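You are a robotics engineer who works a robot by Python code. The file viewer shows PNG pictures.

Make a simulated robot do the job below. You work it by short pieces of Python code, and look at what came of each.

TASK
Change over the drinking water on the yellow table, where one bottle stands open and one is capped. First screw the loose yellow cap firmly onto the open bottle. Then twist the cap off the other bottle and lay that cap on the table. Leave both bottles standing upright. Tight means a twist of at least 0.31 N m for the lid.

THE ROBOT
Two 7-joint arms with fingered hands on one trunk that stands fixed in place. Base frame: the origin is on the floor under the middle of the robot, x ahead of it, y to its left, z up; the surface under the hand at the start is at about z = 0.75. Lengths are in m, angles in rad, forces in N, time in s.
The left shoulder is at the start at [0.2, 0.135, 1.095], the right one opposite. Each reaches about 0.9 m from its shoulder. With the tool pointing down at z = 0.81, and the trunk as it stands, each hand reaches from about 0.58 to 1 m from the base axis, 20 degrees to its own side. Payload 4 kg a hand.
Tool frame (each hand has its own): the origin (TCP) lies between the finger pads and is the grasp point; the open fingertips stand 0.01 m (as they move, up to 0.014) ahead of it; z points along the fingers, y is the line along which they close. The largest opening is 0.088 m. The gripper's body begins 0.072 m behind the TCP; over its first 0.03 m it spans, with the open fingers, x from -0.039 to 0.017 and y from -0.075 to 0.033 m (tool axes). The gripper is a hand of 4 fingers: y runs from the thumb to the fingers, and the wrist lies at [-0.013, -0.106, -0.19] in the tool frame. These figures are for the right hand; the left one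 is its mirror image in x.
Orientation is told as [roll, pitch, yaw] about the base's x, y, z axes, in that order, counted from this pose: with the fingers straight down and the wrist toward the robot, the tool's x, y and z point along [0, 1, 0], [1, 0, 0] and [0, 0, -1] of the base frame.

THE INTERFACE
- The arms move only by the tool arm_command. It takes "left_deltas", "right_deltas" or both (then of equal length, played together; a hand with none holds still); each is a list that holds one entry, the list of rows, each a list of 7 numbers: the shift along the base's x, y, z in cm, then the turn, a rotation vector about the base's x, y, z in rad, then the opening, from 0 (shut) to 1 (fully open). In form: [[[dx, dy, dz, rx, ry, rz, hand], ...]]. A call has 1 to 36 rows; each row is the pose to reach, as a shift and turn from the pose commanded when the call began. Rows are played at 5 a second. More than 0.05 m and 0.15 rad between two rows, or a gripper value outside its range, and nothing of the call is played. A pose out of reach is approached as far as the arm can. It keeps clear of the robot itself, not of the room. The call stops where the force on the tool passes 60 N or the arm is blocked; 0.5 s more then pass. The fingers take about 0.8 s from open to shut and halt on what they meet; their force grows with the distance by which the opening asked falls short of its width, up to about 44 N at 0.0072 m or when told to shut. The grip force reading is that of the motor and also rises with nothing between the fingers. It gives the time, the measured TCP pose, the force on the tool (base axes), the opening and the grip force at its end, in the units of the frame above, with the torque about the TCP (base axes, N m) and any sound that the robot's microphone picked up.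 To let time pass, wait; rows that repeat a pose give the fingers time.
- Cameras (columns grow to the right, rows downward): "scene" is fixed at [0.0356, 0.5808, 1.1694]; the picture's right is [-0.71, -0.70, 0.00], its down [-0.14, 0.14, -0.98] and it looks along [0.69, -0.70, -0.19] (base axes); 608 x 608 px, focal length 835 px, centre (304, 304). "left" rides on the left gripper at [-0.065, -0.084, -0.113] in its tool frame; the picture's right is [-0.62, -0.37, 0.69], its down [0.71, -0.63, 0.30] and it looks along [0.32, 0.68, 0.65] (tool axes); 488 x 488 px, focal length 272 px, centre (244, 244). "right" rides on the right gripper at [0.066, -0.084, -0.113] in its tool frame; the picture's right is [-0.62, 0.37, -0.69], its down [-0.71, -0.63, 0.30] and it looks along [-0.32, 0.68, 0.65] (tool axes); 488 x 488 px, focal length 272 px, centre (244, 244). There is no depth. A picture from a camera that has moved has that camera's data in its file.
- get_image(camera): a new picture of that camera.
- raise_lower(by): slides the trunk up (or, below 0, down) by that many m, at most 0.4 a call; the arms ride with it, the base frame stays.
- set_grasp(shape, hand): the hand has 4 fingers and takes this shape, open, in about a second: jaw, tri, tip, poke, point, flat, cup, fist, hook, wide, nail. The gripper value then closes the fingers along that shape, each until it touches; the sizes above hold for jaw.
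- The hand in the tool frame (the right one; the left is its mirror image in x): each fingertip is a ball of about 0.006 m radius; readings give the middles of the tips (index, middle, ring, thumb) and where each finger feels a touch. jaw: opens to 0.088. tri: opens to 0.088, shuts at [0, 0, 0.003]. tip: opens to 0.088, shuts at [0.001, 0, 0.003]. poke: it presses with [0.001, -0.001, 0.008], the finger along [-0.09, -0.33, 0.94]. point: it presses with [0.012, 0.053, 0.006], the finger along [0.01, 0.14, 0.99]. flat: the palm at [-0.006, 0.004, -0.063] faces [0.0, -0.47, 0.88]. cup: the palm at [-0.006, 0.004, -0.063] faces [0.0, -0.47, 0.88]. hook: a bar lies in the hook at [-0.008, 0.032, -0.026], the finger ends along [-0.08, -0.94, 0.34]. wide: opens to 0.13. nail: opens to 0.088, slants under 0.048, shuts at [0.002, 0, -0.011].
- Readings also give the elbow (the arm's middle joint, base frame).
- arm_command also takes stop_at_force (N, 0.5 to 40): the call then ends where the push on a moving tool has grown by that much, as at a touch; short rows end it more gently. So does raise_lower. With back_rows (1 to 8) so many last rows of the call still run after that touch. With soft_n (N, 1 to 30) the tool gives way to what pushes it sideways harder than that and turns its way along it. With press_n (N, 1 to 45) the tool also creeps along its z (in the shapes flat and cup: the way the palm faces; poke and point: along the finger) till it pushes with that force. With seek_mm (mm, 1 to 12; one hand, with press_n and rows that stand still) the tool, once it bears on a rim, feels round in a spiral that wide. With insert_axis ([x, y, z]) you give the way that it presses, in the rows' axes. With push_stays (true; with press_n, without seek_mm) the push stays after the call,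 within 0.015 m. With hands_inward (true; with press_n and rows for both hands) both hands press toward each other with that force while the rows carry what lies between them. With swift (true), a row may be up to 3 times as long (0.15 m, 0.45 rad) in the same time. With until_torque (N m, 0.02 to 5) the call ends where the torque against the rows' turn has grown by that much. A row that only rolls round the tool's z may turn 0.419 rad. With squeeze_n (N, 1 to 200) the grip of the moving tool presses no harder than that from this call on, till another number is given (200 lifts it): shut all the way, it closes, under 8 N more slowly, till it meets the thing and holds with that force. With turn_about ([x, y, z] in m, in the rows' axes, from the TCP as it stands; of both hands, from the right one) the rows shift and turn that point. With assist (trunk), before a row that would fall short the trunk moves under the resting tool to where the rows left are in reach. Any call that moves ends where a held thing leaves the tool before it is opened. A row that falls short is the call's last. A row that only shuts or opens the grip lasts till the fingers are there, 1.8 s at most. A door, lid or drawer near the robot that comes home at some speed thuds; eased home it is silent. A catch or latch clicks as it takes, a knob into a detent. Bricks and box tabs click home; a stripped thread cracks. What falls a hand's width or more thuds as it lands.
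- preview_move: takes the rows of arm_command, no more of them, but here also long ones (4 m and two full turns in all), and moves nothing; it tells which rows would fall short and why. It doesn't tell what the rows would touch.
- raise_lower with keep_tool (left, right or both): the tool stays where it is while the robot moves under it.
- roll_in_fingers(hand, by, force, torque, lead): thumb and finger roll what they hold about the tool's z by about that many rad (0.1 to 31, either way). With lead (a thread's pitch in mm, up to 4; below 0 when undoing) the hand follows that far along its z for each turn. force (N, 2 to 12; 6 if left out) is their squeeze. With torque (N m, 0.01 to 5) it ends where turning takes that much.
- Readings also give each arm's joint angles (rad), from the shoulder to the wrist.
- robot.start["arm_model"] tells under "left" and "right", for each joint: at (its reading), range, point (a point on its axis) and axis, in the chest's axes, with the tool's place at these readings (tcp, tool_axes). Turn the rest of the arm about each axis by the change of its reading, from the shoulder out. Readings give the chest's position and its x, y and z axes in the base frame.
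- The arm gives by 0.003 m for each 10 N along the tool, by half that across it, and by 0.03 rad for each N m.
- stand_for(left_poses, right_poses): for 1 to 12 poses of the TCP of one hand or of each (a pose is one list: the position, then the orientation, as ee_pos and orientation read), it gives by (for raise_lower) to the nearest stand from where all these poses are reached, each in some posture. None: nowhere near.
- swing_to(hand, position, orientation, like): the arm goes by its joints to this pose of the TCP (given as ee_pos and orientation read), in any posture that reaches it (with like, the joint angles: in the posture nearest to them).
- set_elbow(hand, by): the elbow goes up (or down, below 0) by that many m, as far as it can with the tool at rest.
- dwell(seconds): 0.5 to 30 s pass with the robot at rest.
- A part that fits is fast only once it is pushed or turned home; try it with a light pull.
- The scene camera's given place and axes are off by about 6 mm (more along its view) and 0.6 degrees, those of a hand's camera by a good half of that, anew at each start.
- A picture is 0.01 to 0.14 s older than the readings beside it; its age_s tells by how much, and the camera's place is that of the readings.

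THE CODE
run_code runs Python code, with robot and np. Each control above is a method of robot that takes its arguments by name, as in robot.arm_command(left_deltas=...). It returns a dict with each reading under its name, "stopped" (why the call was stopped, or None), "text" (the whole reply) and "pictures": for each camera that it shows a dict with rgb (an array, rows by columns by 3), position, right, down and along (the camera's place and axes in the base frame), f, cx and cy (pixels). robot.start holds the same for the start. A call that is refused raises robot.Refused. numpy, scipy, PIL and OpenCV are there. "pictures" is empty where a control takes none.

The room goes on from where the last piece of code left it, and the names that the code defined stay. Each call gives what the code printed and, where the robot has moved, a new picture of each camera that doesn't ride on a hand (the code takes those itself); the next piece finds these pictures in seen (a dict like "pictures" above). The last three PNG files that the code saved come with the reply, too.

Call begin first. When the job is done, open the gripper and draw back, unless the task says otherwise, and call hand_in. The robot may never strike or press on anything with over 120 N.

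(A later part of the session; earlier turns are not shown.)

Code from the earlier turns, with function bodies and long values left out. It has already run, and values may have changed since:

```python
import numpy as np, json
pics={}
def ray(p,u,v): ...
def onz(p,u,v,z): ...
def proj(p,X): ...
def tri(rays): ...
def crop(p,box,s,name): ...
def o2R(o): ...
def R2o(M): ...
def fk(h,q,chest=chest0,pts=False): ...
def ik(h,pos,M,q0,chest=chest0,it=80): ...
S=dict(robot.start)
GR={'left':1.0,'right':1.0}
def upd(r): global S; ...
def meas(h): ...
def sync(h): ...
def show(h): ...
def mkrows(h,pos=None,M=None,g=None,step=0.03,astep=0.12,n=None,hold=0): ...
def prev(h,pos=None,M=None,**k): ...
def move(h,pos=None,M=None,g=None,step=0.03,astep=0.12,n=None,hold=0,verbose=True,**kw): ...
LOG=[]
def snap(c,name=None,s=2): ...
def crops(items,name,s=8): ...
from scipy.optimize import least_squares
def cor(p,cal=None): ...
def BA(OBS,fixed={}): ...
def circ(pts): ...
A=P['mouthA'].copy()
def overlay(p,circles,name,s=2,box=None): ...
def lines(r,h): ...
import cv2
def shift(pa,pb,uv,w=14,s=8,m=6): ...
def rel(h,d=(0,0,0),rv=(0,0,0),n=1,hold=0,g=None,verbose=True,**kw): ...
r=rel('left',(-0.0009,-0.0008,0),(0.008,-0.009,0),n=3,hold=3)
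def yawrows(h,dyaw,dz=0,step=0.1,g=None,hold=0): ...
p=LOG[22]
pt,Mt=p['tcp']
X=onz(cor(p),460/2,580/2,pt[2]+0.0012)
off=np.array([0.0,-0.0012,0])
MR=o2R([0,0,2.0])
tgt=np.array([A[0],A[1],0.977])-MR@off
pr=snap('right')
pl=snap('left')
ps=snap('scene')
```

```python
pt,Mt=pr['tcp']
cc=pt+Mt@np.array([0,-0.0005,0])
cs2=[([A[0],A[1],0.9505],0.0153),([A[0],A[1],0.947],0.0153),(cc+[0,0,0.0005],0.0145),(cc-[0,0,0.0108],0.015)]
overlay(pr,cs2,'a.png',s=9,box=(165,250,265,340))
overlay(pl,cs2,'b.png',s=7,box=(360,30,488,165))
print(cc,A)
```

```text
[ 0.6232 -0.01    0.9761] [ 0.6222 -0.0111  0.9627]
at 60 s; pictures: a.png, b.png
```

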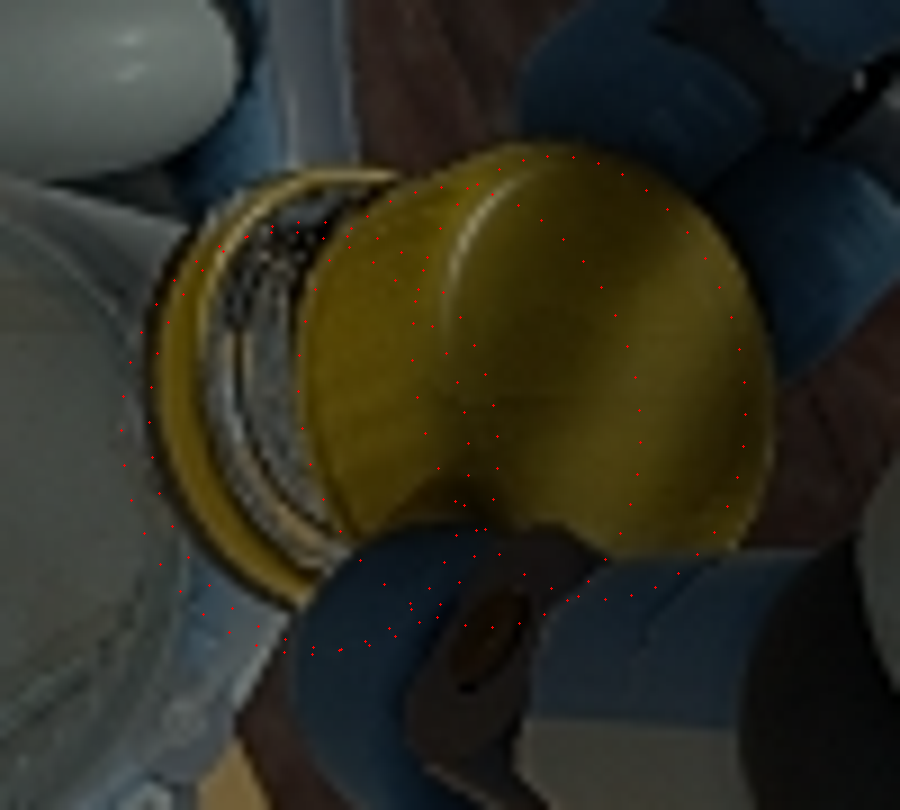

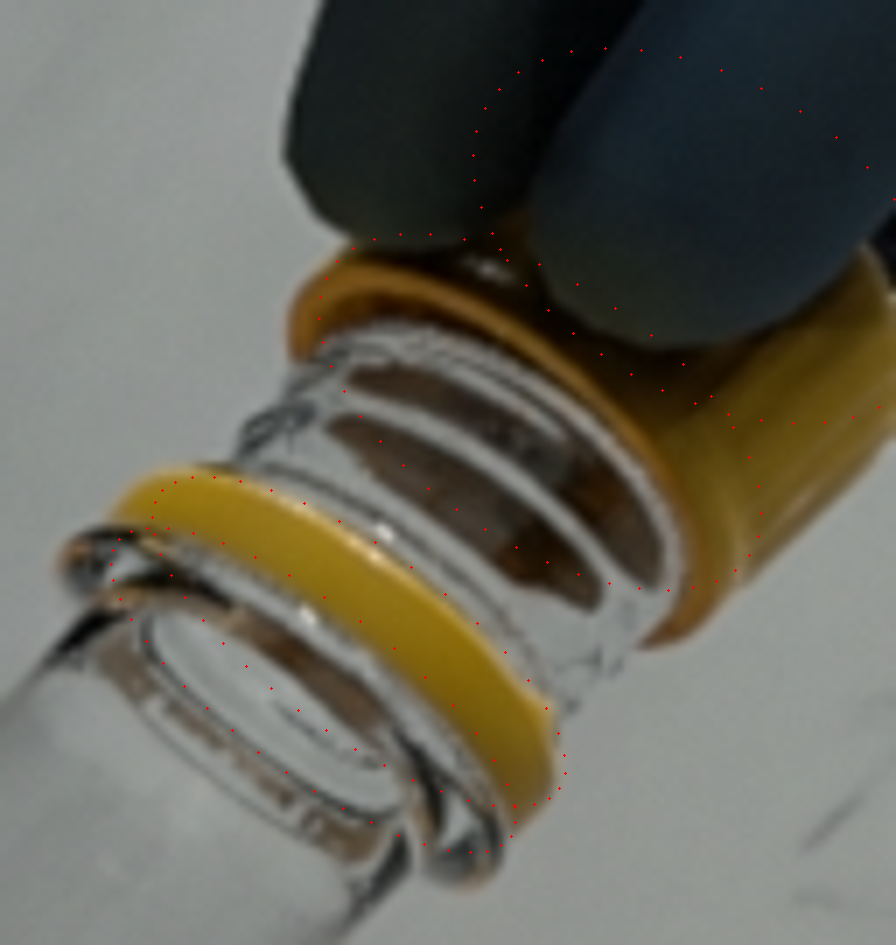

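```python
def T(pts,s,o): return np.array(pts)/s+o
E=[(pr,'rt',T([(335,170),(270,188),(222,245),(198,320),(203,420),(238,510),(310,577)],9,(165,250))),
(pr,'rb',T([(155,380),(165,300),(185,500),(230,560),(290,603)],9,(165,250))),
(pr,'cb',T([(400,185),(350,222),(315,280),(298,370),(303,450),(325,510),(352,548)],9,(165,250))),
(pr,'ct',T([(550,142),(650,165),(720,220),(765,310),(775,410),(760,500),(740,545)],9,(165,250))),
(pl,'rt',T([(140,482),(190,466),(260,480),(350,528),(430,590),(500,665),(548,725)],7,(360,30))),
(pl,'rb',T([(110,520),(160,535),(250,575),(340,630),(420,700),(480,770),(505,830)],7,(360,30))),
(pl,'cb',T([(295,355),(290,320),(310,280),(350,258),(420,272),(520,325),(610,400),(680,480),(712,560),(700,620),(650,647)],7,(360,30))),
(ps,'rt',T([(160,420),(403,420)],8,(260,300))),(ps,'cb',T([(399,290)],8,(260,300))),(ps,'ct',T([(397,208)],8,(260,300)))]
def cdist(q,c,rr,pts):
    a=np.linspace(0,2*np.pi,721); X=np.array(c)+rr*np.c_[np.cos(a),np.sin(a),0*a]
    Q=X-q['position']; z=Q@q['along']; uv=np.c_[q['cx']+q['f']*(Q@q['right'])/z,q['cy']+q['f']*(Q@q['down'])/z].astype(np.float32)
    return np.array([cv2.pointPolygonTest(uv.reshape(-1,1,2),(float(u),float(v)),True) for u,v in pts])
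def res(x):
    cir={'rt':((x[0],x[1],x[2]),x[4]),'rb':((x[0],x[1],x[3]),x[4]),'cb':((x[5],x[6],x[7]),x[9]),'ct':((x[5],x[6],x[8]),x[9]-0.0004)}
    r=[]
    for p,k,pts in E:
        q=cor(p); i=['right','left','scene'].index(p['cam']); q['position']=q['position']+x[10+3*i:13+3*i]
        r+=list(cdist(q,*cir[k],pts)/0.5)
    return np.r_[r,x[10:]/0.0015]
s=least_squares(res,np.r_[0.622,-0.011,0.951,0.947,0.0153,0.623,-0.01,0.965,0.976,0.015,np.zeros(9)],x_scale=0.001,diff_step=None,jac=lambda x:np.array([(res(x+1e-4*e)-res(x-1e-4*e))/2e-4 for e in np.eye(len(x))]).T)
print(s.x,'\nring-cap',s.x[:2]-s.x[5:7],np.abs(s.fun).max(),np.sqrt((s.fun**2).mean()))
```

```text
[ 0.6205 -0.0085  0.9511  0.947   0.0157  0.6237 -0.0108  0.9646  0.9774  0.0157  0.0003 -0.0014 -0.0009 -0.0011  0.0006  0.0015  0.0008  0.0008
 -0.0006] 
ring-cap [-0.0032  0.0023] 5.58065810672664 1.5912091845852874
at 60 s; pictures: none, as the robot has not moved
```

```python
r=rel('right',(-0.0028,0.0019,0.0),n=2,hold=3)
pr=snap('right'); pl=snap('left'); ps=snap('scene')
pt,Mt=pr['tcp']; cc=pt+Mt@np.array([0,-0.0008,0]); print(cc)
cs2=[([cc[0],cc[1],0.9511],0.0157),([cc[0],cc[1],0.947],0.0157),(cc+[0,0,0.0005],0.0153),(cc-[0,0,0.0112],0.0157)]
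overlay(pr,cs2,'a.png',s=9,box=(165,250,265,340))
overlay(pl,cs2,'b.png',s=7,box=(360,30,488,165))
crops([(ps,(295,335),35)],'c.png',s=8)
```

```text
right t 61.4 pos [0.6201, -0.0068, 0.9754] ori [-0.004, 0.0, 2.003] F [-0.1, 0.7, 0.3] T [-0.02, -0.02, 0.01] open 0.021 gf 12.3 q [-0.668, 0.75, -0.838, 1.808, 1.075, 1.454, -2.646] stop None
pic 27 right
pic 28 left
pic 29 scene
[ 0.6204 -0.0075  0.9754]
crop origin 260 300 scale 8
at 61 s; pictures: scene, a.png, b.png, c.png
```

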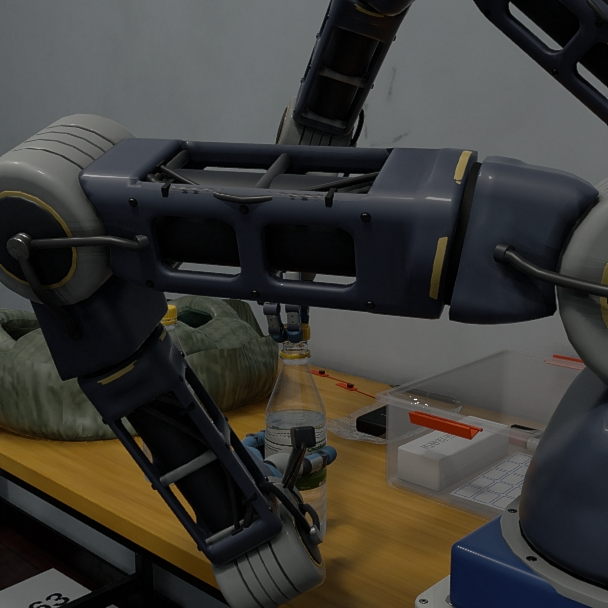

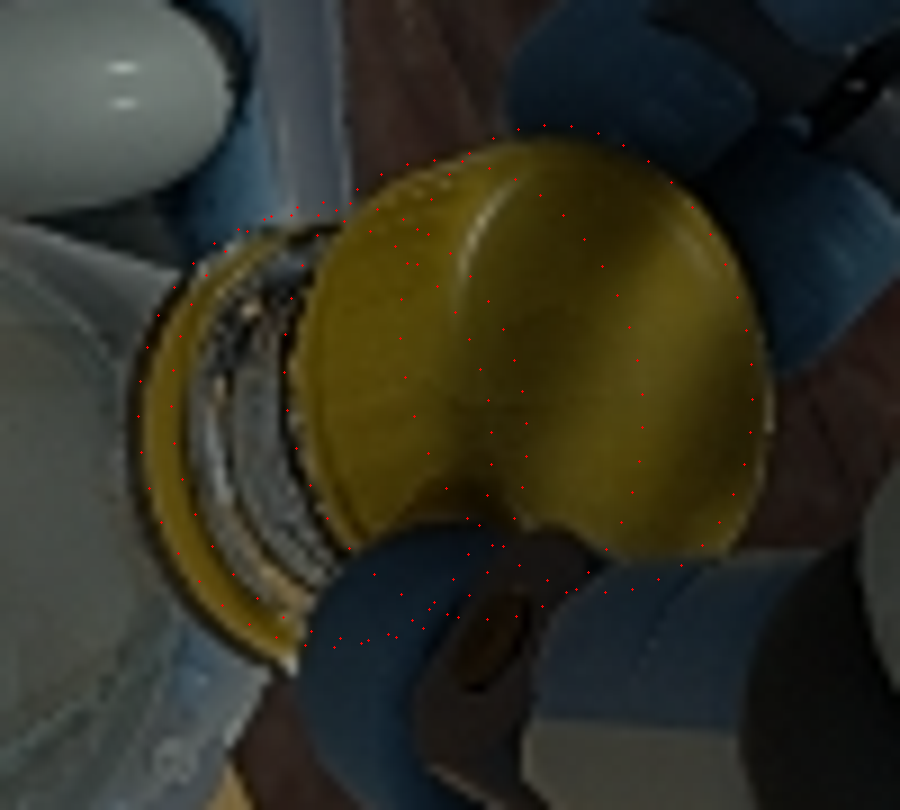

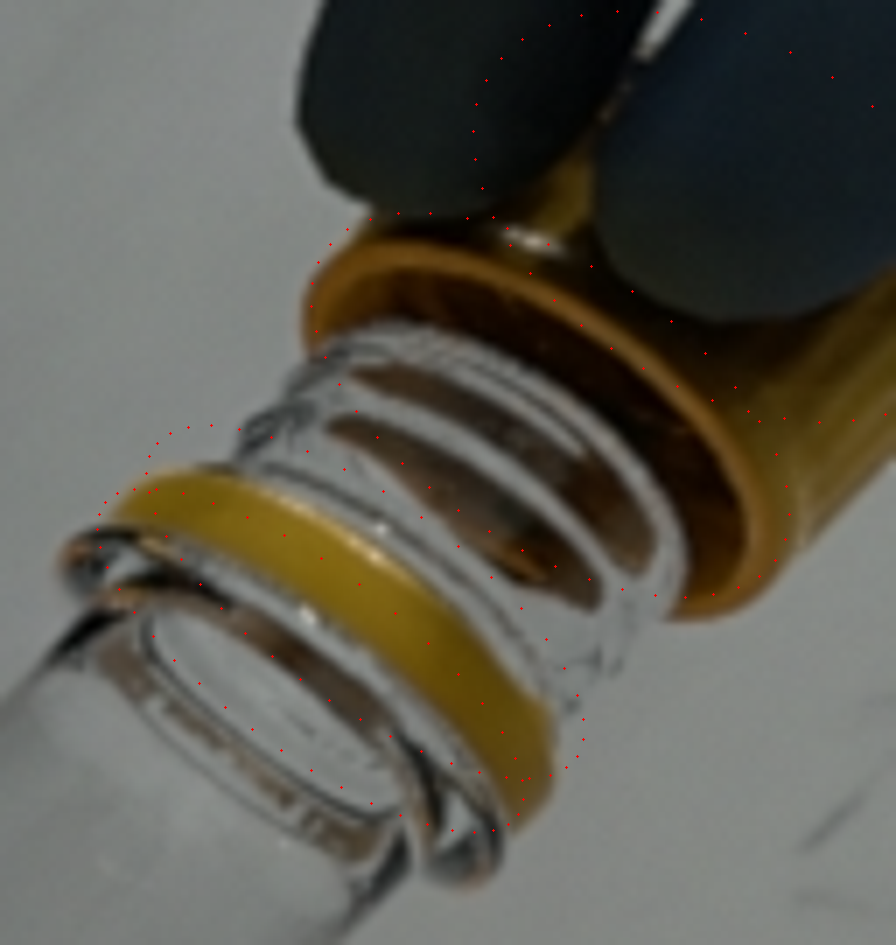

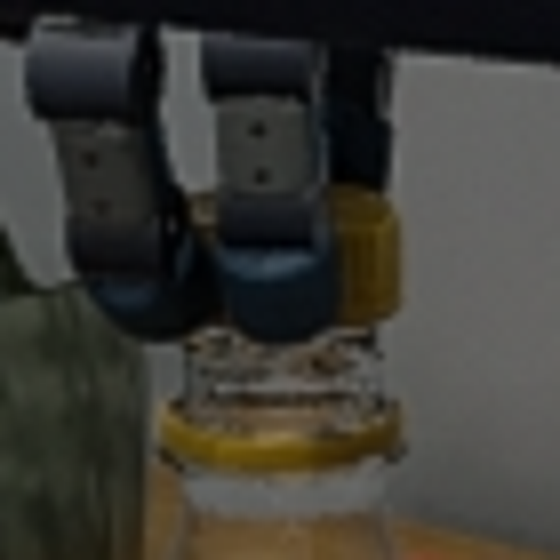

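```python
r=rel('right',(0.0004,-0.0005,-0.016),n=16,stop_at_force=4); lines(r,'right')
pr=snap('right'); pl=snap('left'); ps=snap('scene')
crops([(pl,(425,100),62),],'a.png',s=7)
crops([(ps,(295,340),35),(pr,(212,295),50)],'b.png',s=7)
show('left')
```

```text
right t 64.3 pos [0.6195, -0.0072, 0.9679] ori [-0.004, 0.0, 2.003] F [-0.2, -0.7, 1.0] T [0.02, 0.01, -0.02] open 0.0213 gf 12.1 q [-0.66, 0.764, -0.822, 1.813, 1.086, 1.44, -2.66] stop stopped in row 12 (right hand): the force on the tool changed by as much as was asked; the commanded pose now lies on the row's line, as far along as the tool got
['right_ee_pos: [0.6195, -0.0072, 0.9679]', 'right_orientation: [-0.004, 0.0, 2.003]', 'right_contact_force: [-0.2, -0.7, 1.0]', 'right_torque: [0.02, 0.01, -0.02]', 'right_opening: 0.0213', 'right_grasp_force: 12.1', 'right_shape: tri', 'right_fingertips: [[0.0078, 0.0162, 0.0037], [-0.0078, 0.0157, 0.0029], [-0.0213, -0.0034, -0.0546], [-0.0001, -0.02, 0.0028]]', 'right_touch: [[0.0078, 0.0124, 0.0038], [-0.0064, 0.0124, 0.0031], -, [0.0, -0.0177, 0.0027]]', 'right_joint angles: [-0.66, 0.764, -0.822, 1.813, 1.086, 1.44, -2.66]', 'right_elbow: [0.4287, 0.0079, 1.3357]', "right joints allow a turn about the tool's z of: [6.283, -2.269]", "stopped in row 12 (right hand): the force on the tool changed by as much as was asked; the commanded pose now lies on the row's line, as far along as the tool got"]
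pic 30 right
pic 31 left
pic 32 scene
crop origin 363 38 scale 7
crop origin 260 305 scale 7
crop origin 162 245 scale 7
left t 64.3 pos [0.6206, -0.0134, 0.846] ori [-1.565, -0.007, 0.148] F [0.1, -0.6, 1.1] T [0.03, -0.08, -0.02] open 0.051 gf 22.0 q [0.492, 1.398, 0.368, 2.157, 2.054, 1.407, -2.091] stop stopped in row 12 (right hand): the force on the tool changed by as much as was asked; the commanded pose now lies on the row's line, as far along as the tool got
at 64 s; pictures: scene, a.png, b.png
```

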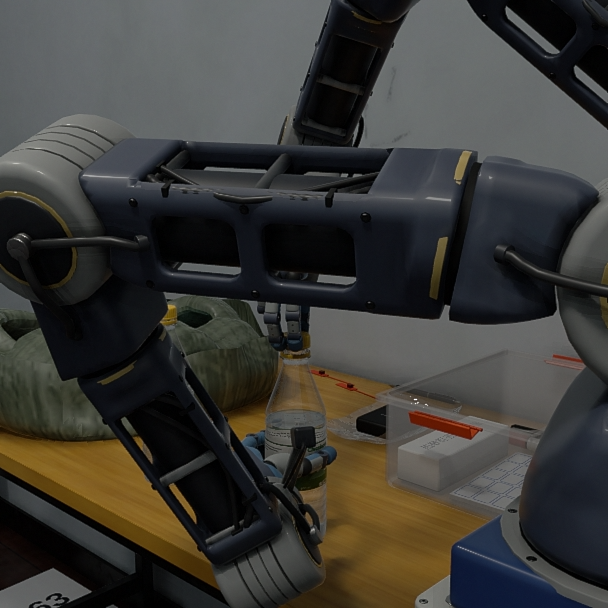

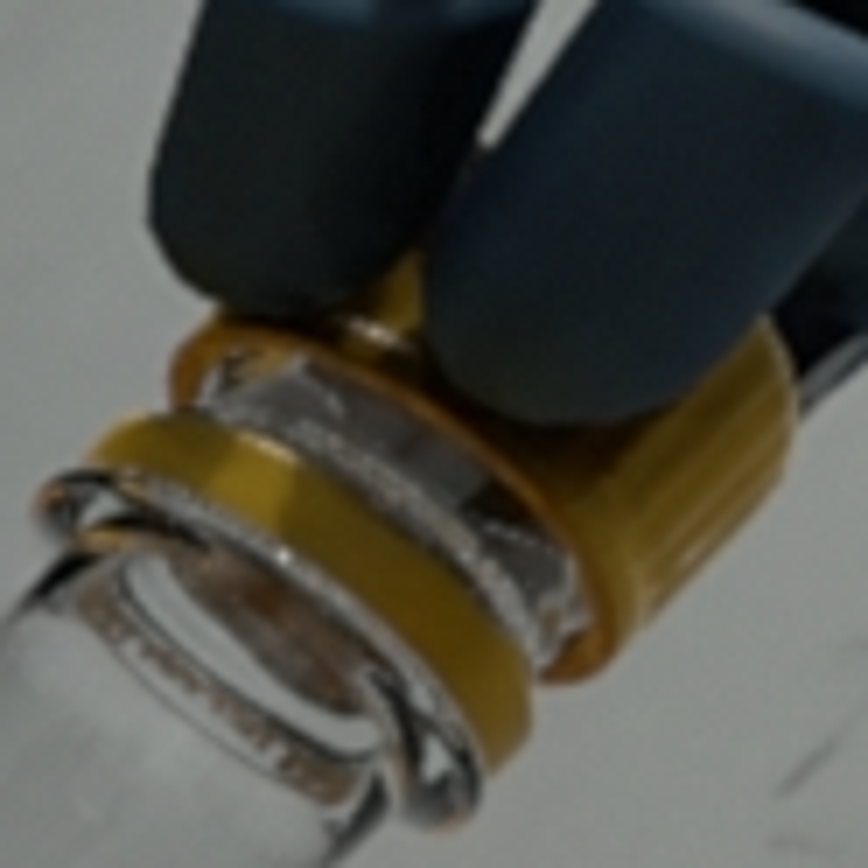

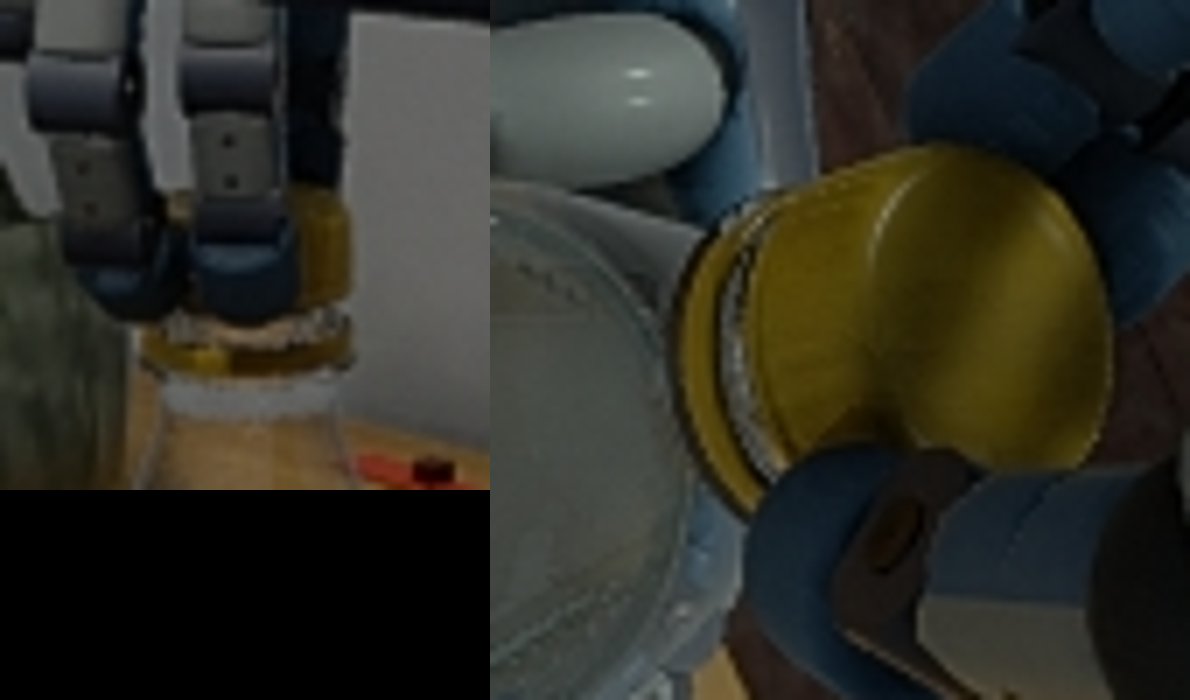

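```python
def turn(dyaw,step=0.08,dz=0,hold=0,off=(0,-0.0008,0),**kw):
    pt,Mt=meas('right')
    ta=list(map(float,Mt@np.array(off)))
    r=upd(robot.arm_command(right_deltas=[yawrows('right',dyaw,dz=dz,step=step,hold=hold)],turn_about=ta,**kw))
    sync('right'); show('right')
    print('   left F',S['left_contact_force'],'T',S['left_torque'],'| tips',S['right_fingertips'])
    print('  ',[l for l in r['text'].split('\n') if not l.startswith(('left','right_','chest','trunk','clock'))])
    return r
def look():
    pr=snap('right'); pl=snap('left'); ps=snap('scene')
    crops([(pl,(420,105),60),],'a.png',s=6)
    crops([(ps,(295,340),35),(pr,(212,295),50)],'b.png',s=7)
    return pr,pl,ps
r=turn(-1.2,press_n=3,until_torque=0.15,squeeze_n=16)
pr,pl,ps=look()
```

```text
right t 67.8 pos [0.6212, -0.0085, 0.9659] ori [0.0, -0.001, 0.803] F [0.5, -2.2, 2.9] T [0.03, 0.01, 0.03] open 0.0202 gf 15.8 q [-0.873, 0.55, -0.913, 2.25, 1.702, 0.799, -2.126] stop None
   left F [-0.7, 0.7, 0.2] T [0.01, -0.1, -0.04] | tips [[0.0064, 0.0159, 0.0031], [-0.007, 0.0148, 0.0038], [-0.0213, -0.0034, -0.0546], [-0.0001, -0.02, 0.0028]]
   ["right joints allow a turn about the tool's z of: [6.283, -3.491]"]
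pic 33 right
pic 34 left
pic 35 scene
crop origin 360 45 scale 6
crop origin 260 305 scale 7
crop origin 162 245 scale 7
at 68 s; pictures: scene, a.png, b.png
```

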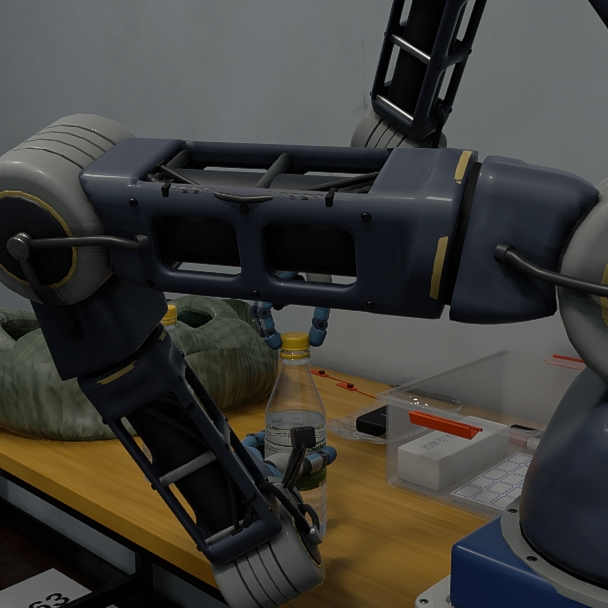

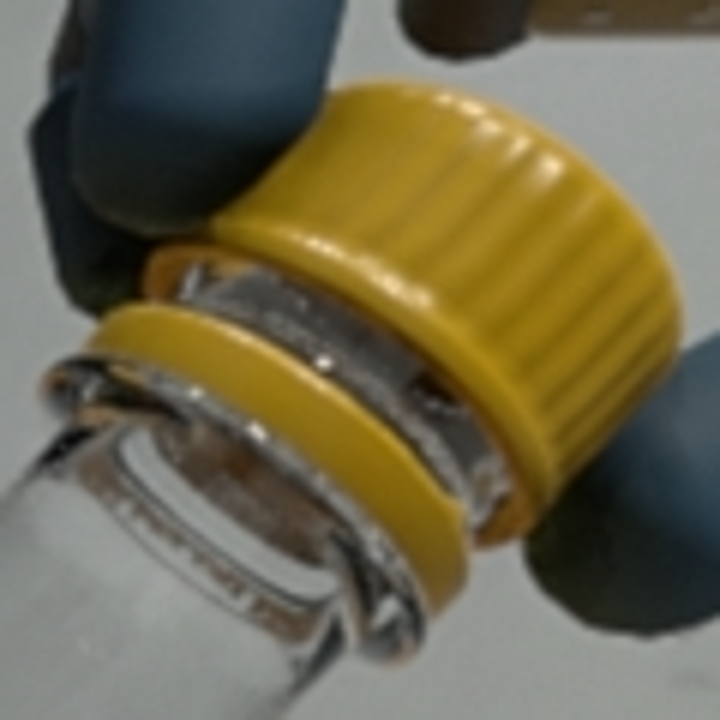

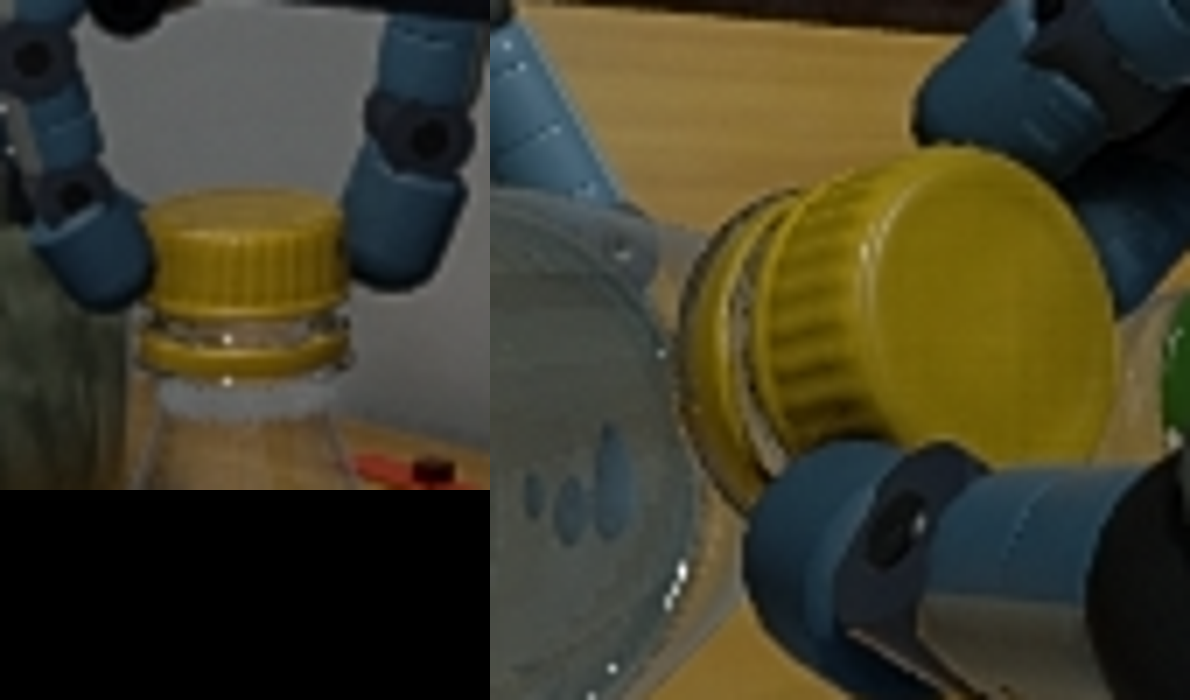

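```python
print(robot.preview_move(right_deltas=[yawrows('right',-1.2)])['text'])
r=turn(-1.2,press_n=3,until_torque=0.15)
pr,pl,ps=look(); print(S['right_elbow'],S['left_elbow'])
```

```text
every row is in reach
right fingertips at the last pose, as now bent (base frame): [[0.638, -0.007, 0.962], [0.631, -0.02, 0.962], [0.608, -0.025, 1.02], [0.602, 0.0, 0.962]]
right t 71.3 pos [0.6199, -0.0089, 0.965] ori [-0.006, -0.002, -0.395] F [-2.3, -0.6, 3.2] T [-0.01, -0.02, 0.03] open 0.0195 gf 15.5 q [-1.203, 0.534, -0.892, 2.262, 2.368, -0.112, -1.517] stop None
   left F [2.7, -0.1, 0.7] T [-0.01, 0.02, -0.09] | tips [[0.0074, 0.0156, 0.004], [-0.0081, 0.0144, 0.0027], [-0.0213, -0.0034, -0.0546], [-0.0001, -0.02, 0.0028]]
   ["right joints allow a turn about the tool's z of: [5.236, -4.712]"]
pic 36 right
pic 37 left
pic 38 scene
crop origin 360 45 scale 6
crop origin 260 305 scale 7
crop origin 162 245 scale 7
[0.2987, 0.0455, 1.3913] [0.5247, 0.2931, 1.1221]
at 71 s; pictures: scene, a.png, b.png
```

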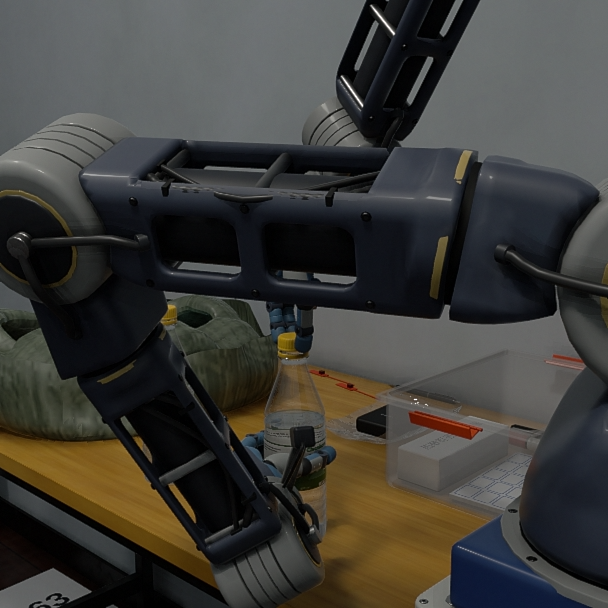

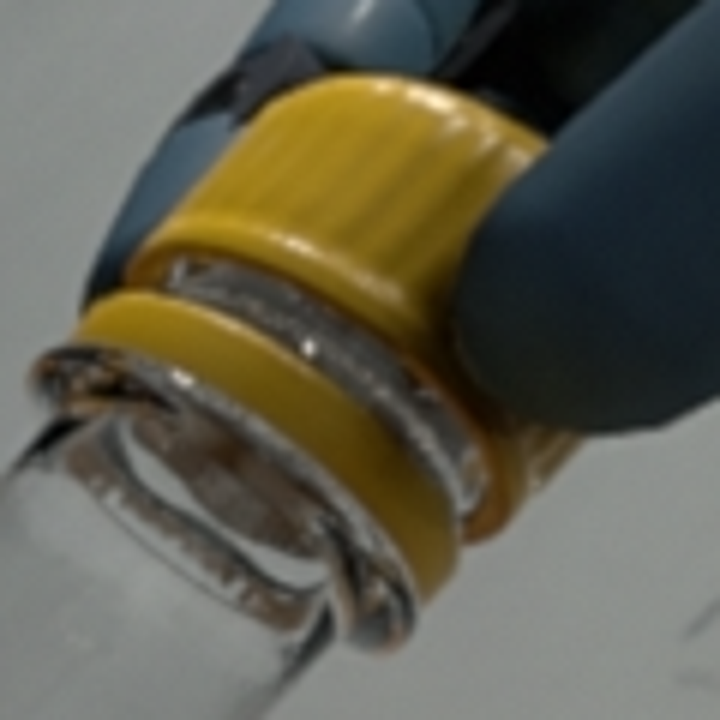

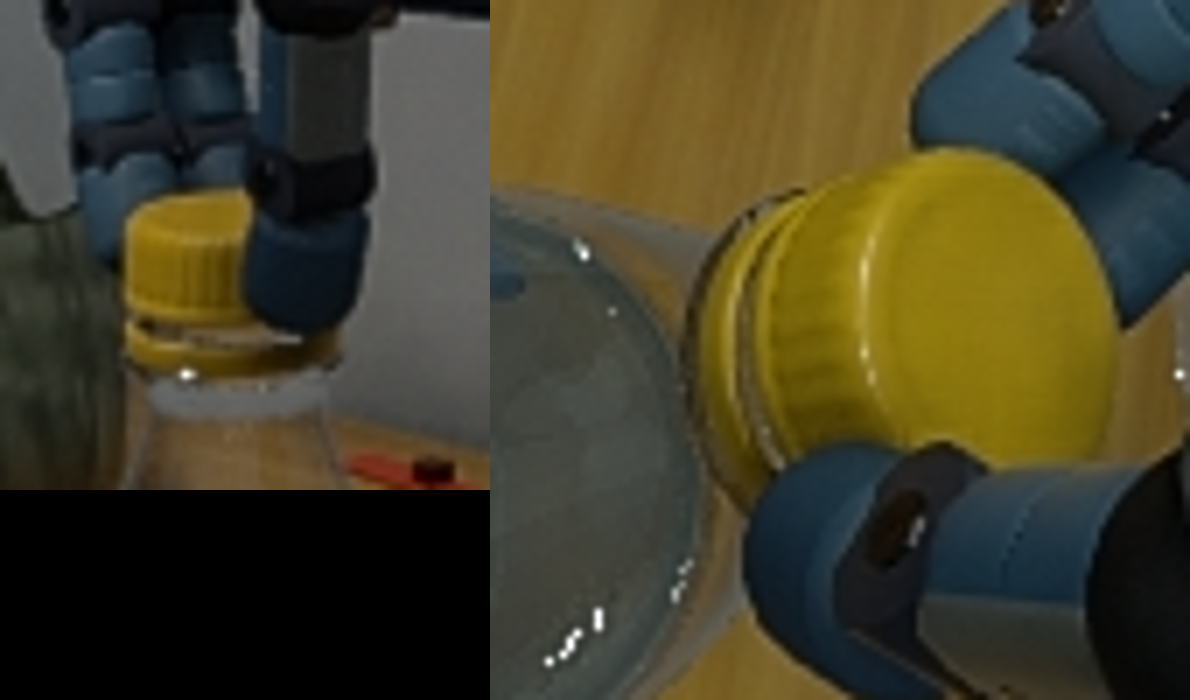

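```python
def regrip(yaw,center,z,sq,gopen=0.58):
    rel('right',g=gopen,hold=3,verbose=False)
    pt,Mt=meas('right'); y0=R2o(Mt)[2]
    M=o2R([0,0,yaw]); tgt=np.array([center[0],center[1],z])
    move('right',tgt,M,astep=0.1,hold=1,verbose=False)
    pt,Mt=meas('right'); e=tgt-pt
    if np.linalg.norm(e)>0.0012: rel('right',e*0.7,hold=2,verbose=False)
    sync('right'); show('right')
    r=rel('right',g=0.0,hold=5,squeeze_n=sq); lines(r,'right'); print('   left F',S['left_contact_force'],'T',S['left_torque'])
    print(circ(np.array(S['right_fingertips'])[[0,1,3]]))
CA=np.array([0.6200,-0.0083])
regrip(2.0,CA,0.9655,18)
pr,pl,ps=look()
```

```text
right t 79.0 pos [0.6201, -0.008, 0.9635] ori [0.001, 0.001, 2.004] F [0.7, -0.2, 0.2] T [-0.02, 0.01, 0.01] open 0.0525 gf 0.1 q [-0.618, 0.747, -0.761, 1.81, 1.054, 1.407, -2.642] stop None
right t 81.9 pos [0.6202, -0.0077, 0.9635] ori [0.001, -0.001, 2.004] F [0.1, 1.4, 0.1] T [0.0, 0.03, 0.05] open 0.022 gf 16.9 q [-0.618, 0.747, -0.761, 1.81, 1.056, 1.407, -2.642] stop None
['right_ee_pos: [0.6202, -0.0077, 0.9635]', 'right_orientation: [0.001, -0.001, 2.004]', 'right_contact_force: [0.1, 1.4, 0.1]', 'right_mean force: [-0.08, 0.96, 0.11]', 'right_torque: [0.0, 0.03, 0.05]', 'right_opening: 0.022', 'right_grasp_force: 16.9', 'right_shape: tri', 'right_fingertips: [[0.0074, 0.0172, 0.0037], [-0.0075, 0.0158, 0.0028], [-0.0209, -0.0043, -0.0547], [0.0003, -0.0193, 0.0016]]', 'right_touch: [[0.0063, 0.0138, 0.0026], [-0.0052, 0.0129, 0.0031], -, [0.0009, -0.016, 0.0021]]', 'right_joint angles: [-0.618, 0.747, -0.761, 1.81, 1.056, 1.407, -2.642]', 'right_elbow: [0.4277, -0.0001, 1.3408]', "right joints allow a turn about the tool's z of: [6.283, -2.269]"]
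   left F [-0.1, -2.8, 1.0] T [0.05, -0.04, -0.01]
(array([ 0.0016, -0.0006]), np.float64(0.018738233374876012))
pic 39 right
pic 40 left
pic 41 scene
crop origin 360 45 scale 6
crop origin 260 305 scale 7
crop origin 162 245 scale 7
at 82 s; pictures: scene, a.png, b.png
```

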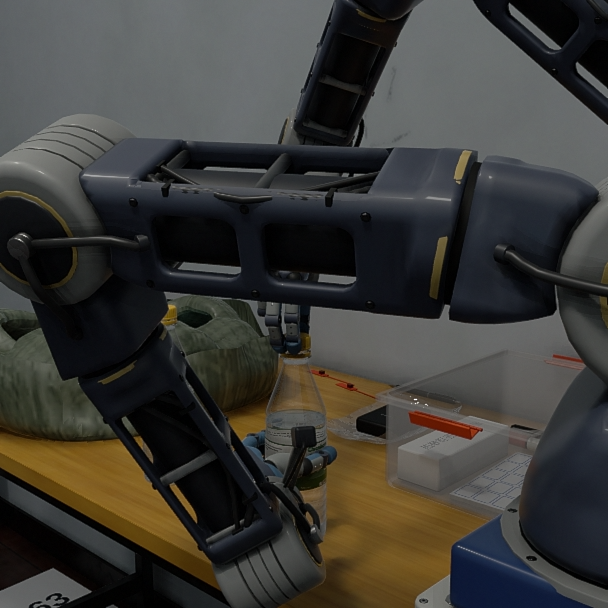

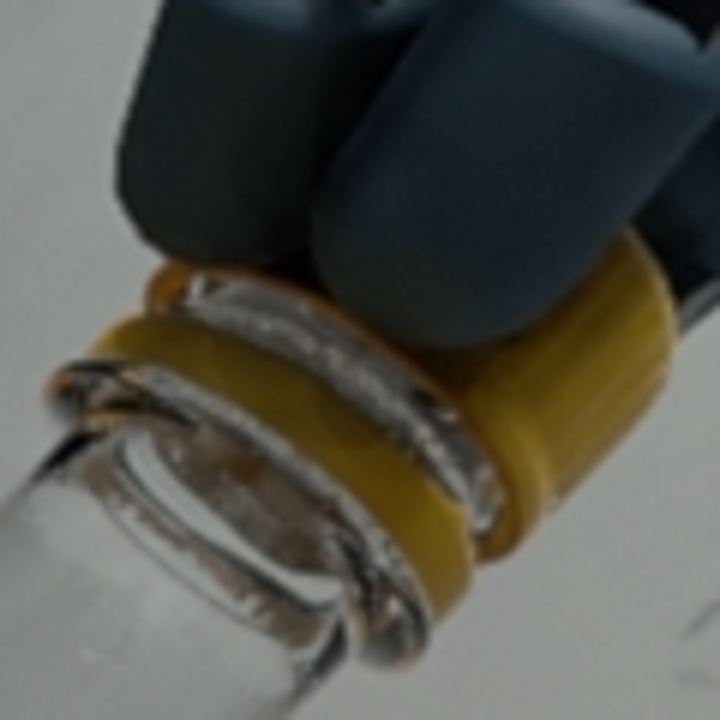

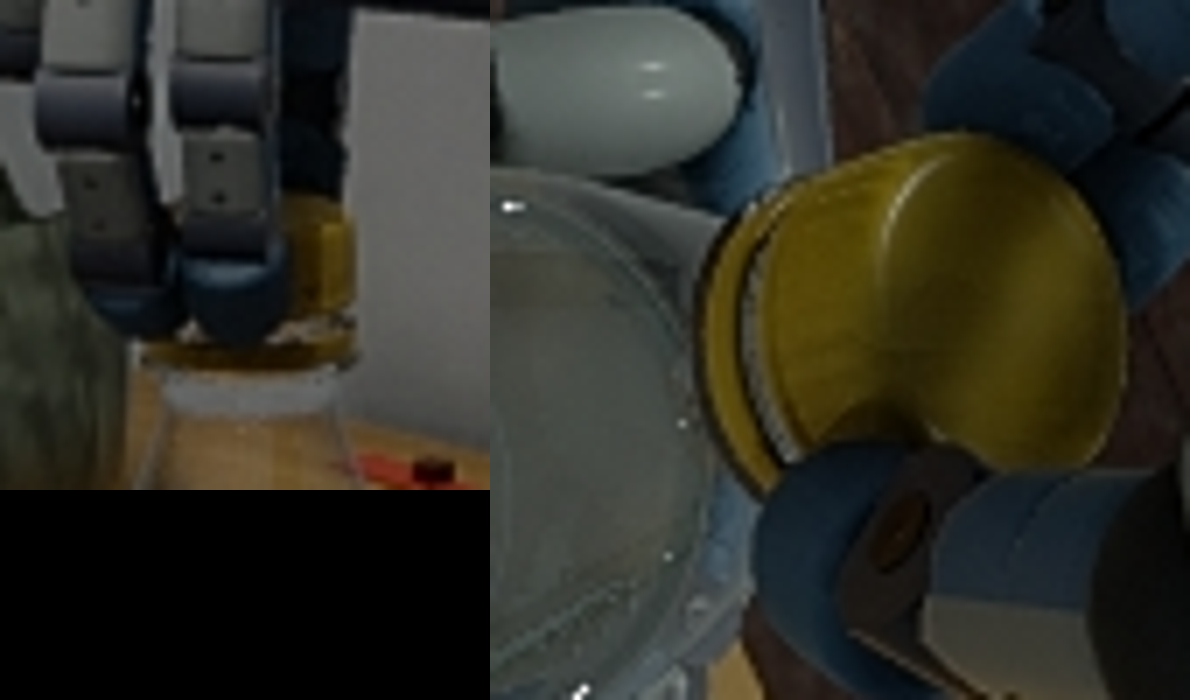

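```python
r=turn(-1.0,press_n=2.5,until_torque=0.15,off=(0.0003,0.0008,0))
if not r['stopped']: r=turn(-1.0,press_n=2.5,until_torque=0.15,off=(0.0003,0.0008,0))
pr,pl,ps=look()
```

```text
right t 85.0 pos [0.6192, -0.0087, 0.9626] ori [0.006, 0.002, 1.0] F [1.9, -0.1, 0.7] T [0.01, -0.04, -0.01] open 0.0214 gf 17.8 q [-0.754, 0.557, -0.826, 2.192, 1.566, 0.888, -2.211] stop None
   left F [-3.0, 0.5, 1.9] T [0.0, -0.07, -0.02] | tips [[0.0078, 0.0176, 0.0027], [-0.0081, 0.0146, 0.0034], [-0.0209, -0.0043, -0.0547], [0.0009, -0.0199, 0.002]]
   ["right joints allow a turn about the tool's z of: [6.283, -3.316]"]
right t 88.1 pos [0.6188, -0.0096, 0.9626] ori [0.0, -0.005, 0.004] F [0.9, -1.2, 1.5] T [-0.03, 0.02, 0.05] open 0.0209 gf 17.0 q [-1.147, 0.515, -0.939, 2.342, 2.325, 0.23, -1.878] stop None
   left F [-0.6, 0.1, 0.7] T [-0.05, -0.02, -0.04] | tips [[0.0078, 0.0176, 0.0027], [-0.0069, 0.0159, 0.0026], [-0.0209, -0.0043, -0.0547], [0.0009, -0.0199, 0.002]]
   ["right joints allow a turn about the tool's z of: [5.585, -4.363]"]
pic 42 right
pic 43 left
pic 44 scene
crop origin 360 45 scale 6
crop origin 260 305 scale 7
crop origin 162 245 scale 7
at 88 s; pictures: scene, a.png, b.png
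```

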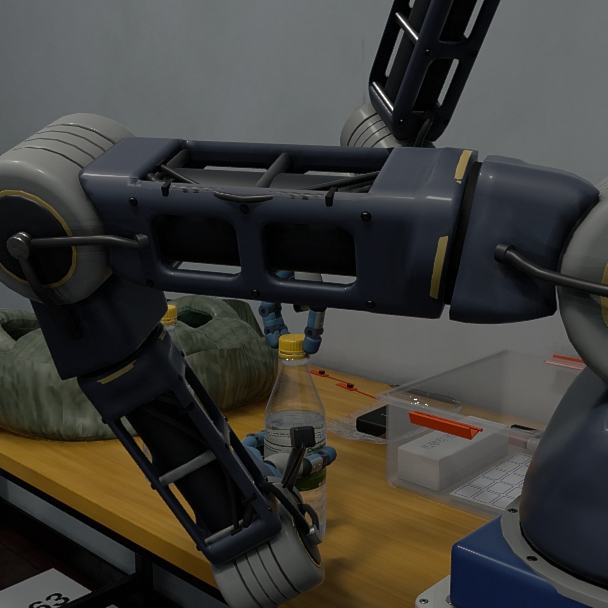

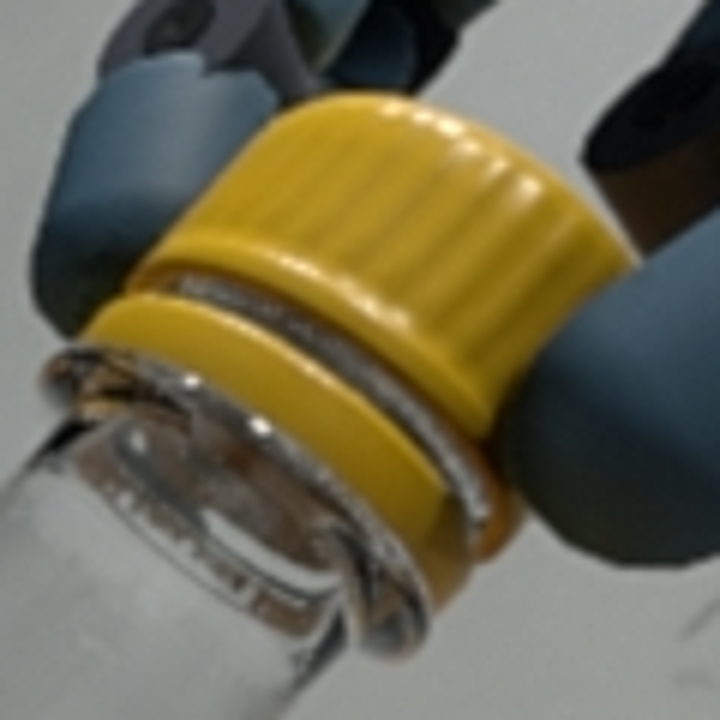

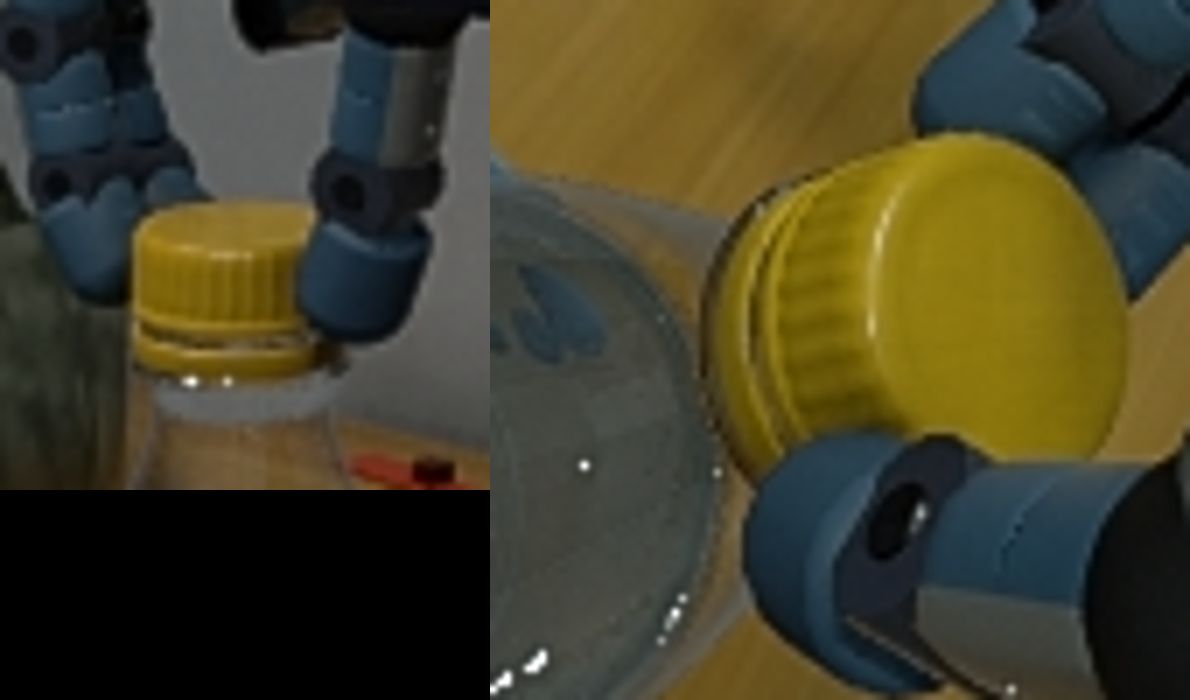

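```python
CA=np.array([0.6198,-0.0087])
regrip(1.9,CA,0.9645,32)
r=turn(-1.6,step=0.05,dz=-0.0007,until_torque=0.18,off=(0.0003,0.0008,0))
pr,pl,ps=look()
```

```text
right t 94.1 pos [0.6202, -0.0081, 0.9642] ori [0.002, 0.001, 1.899] F [0.5, -0.4, 0.6] T [0.03, -0.04, 0.0] open 0.0517 gf 0.1 q [-0.579, 0.698, -0.695, 1.852, 1.068, 1.319, -2.564] stop None
right t 96.6 pos [0.6212, -0.0068, 0.9633] ori [0.001, 0.001, 1.898] F [5.2, 2.6, 0.1] T [0.11, -0.07, -0.05] open 0.0174 gf 31.4 q [-0.576, 0.7, -0.693, 1.847, 1.072, 1.321, -2.566] stop None
['right_ee_pos: [0.6212, -0.0068, 0.9633]', 'right_orientation: [0.001, 0.001, 1.898]', 'right_contact_force: [5.2, 2.6, 0.1]', 'right_mean force: [1.23, 0.65, -0.01]', 'right_torque: [0.11, -0.07, -0.05]', 'right_opening: 0.0174', 'right_grasp_force: 31.4', 'right_shape: tri', 'right_fingertips: [[0.0058, 0.0184, 0.0034], [-0.0068, 0.013, 0.0018], [-0.0202, -0.0053, -0.0542], [0.0028, -0.0172, 0.0016]]', 'right_touch: [[0.0054, 0.0149, 0.0046], [-0.0027, 0.0087, 0.007], -, [0.0045, -0.0146, 0.0025]]', 'right_joint angles: [-0.576, 0.7, -0.693, 1.847, 1.072, 1.321, -2.566]', 'right_elbow: [0.424, -0.016, 1.3537]', "right joints allow a turn about the tool's z of: [6.283, -2.443]"]
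   left F [-7.3, -3.1, 3.6] T [0.01, -0.19, 0.14]
(array([0.006 , 0.0005]), np.float64(0.017947654444042994))
right t 99.3 pos [0.6213, -0.0067, 0.9675] ori [0.001, -0.002, 1.408] F [1.5, 0.9, -1.5] T [0.0, -0.01, 0.04] open 0.0004 gf 31.5 q [-0.641, 0.604, -0.75, 2.04, 1.314, 1.094, -2.351] stop stopped in row 12 (right hand): the held thing left the tool; the commanded pose is now the measured one
   left F [-0.9, -1.9, -1.8] T [0.09, -0.28, 0.01] | tips [[0.0088, 0.0068, 0.0017], [-0.0085, -0.0058, -0.0023], [-0.0214, -0.0064, -0.0489], [0.001, 0.0087, -0.0043]]
   ["right joints allow a turn about the tool's z of: [6.283, -2.793]", 'stopped in row 12 (right hand): the held thing left the tool; the commanded pose is now the measured one']
pic 45 right
pic 46 left
pic 47 scene
crop origin 360 45 scale 6
crop origin 260 305 scale 7
crop origin 162 245 scale 7
at 99 s; pictures: scene, a.png, b.png
```

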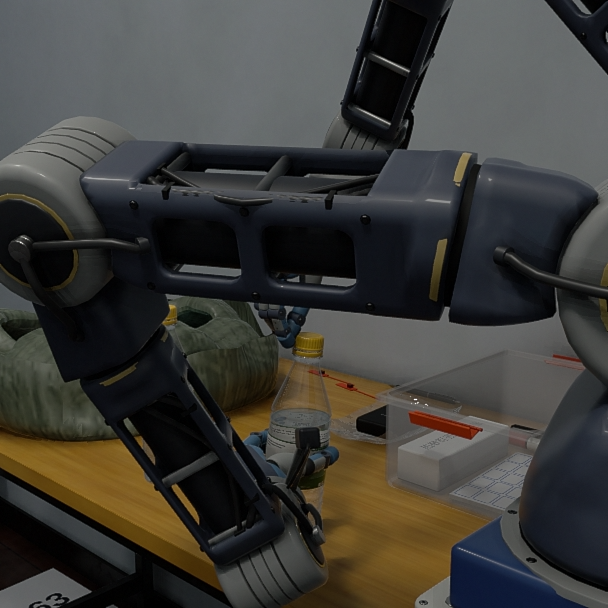

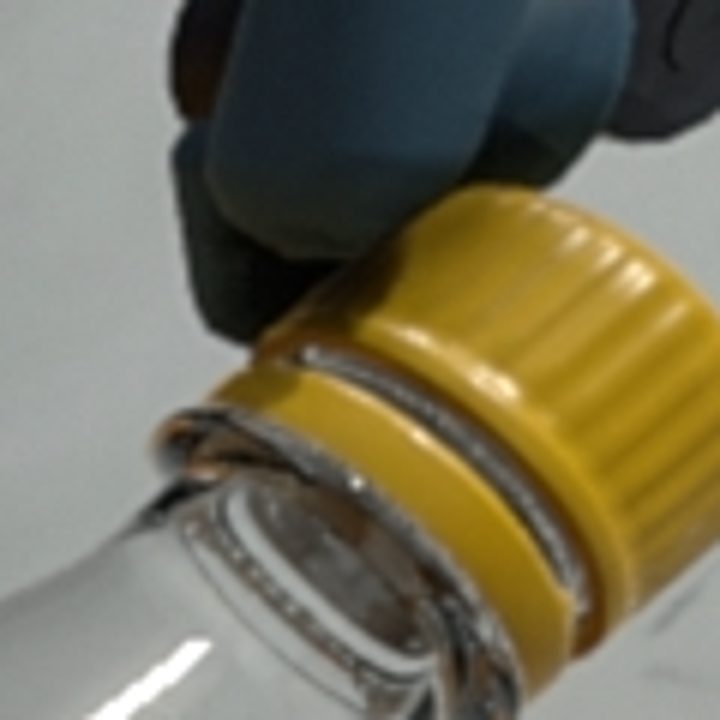

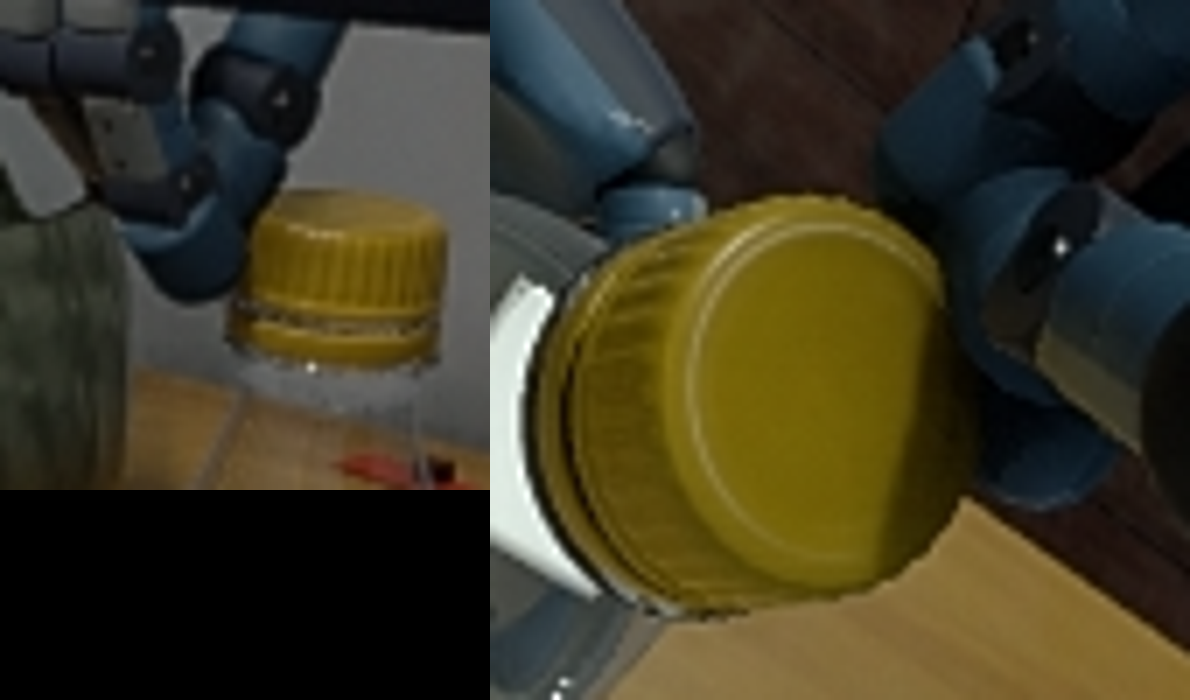

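```python
pt,Mt=meas('right')
rel('right',-0.004*Mt[:,0]+np.array([0,0,0.004]),n=2)
rel('right',(0,0,0.03),n=4)
rel('right',g=0.62,hold=3)
show('left'); print(S['left_fingertips'])
pl=snap('left','a.png'); pr=snap('right','b.png')
```

```text
right t 100.2 pos [0.6251, -0.0064, 0.971] ori [-0.001, -0.003, 1.408] F [1.4, 2.1, -0.5] T [-0.02, -0.03, -0.02] open 0.0 gf 21.0 q [-0.639, 0.602, -0.752, 2.026, 1.304, 1.1, -2.337] stop None
right t 101.5 pos [0.6267, -0.0067, 0.9998] ori [0.001, -0.002, 1.408] F [-0.4, 0.8, 1.1] T [0.04, 0.01, 0.01] open 0.0 gf 15.2 q [-0.658, 0.539, -0.777, 2.002, 1.23, 1.115, -2.25] stop None
right t 103.4 pos [0.6267, -0.0065, 0.9997] ori [0.001, -0.002, 1.408] F [-0.1, 0.6, 0.2] T [0.02, 0.0, 0.0] open 0.0528 gf 0.1 q [-0.658, 0.539, -0.777, 2.002, 1.23, 1.115, -2.251] stop None
left t 103.4 pos [0.6183, -0.0165, 0.8453] ori [-1.568, -0.018, 0.147] F [0.8, -0.8, -2.7] T [-0.04, 0.02, 0.0] open 0.0463 gf 21.7 q [0.49, 1.4, 0.37, 2.161, 2.054, 1.415, -2.103] stop None
[[-0.0051, 0.0288, 0.0034], [0.0093, 0.0299, 0.003], [0.0238, 0.0316, -0.0003], [0.0002, -0.0336, 0.0017]]
pic 48 left
pic 49 right
at 103 s; pictures: scene, a.png, b.png
```

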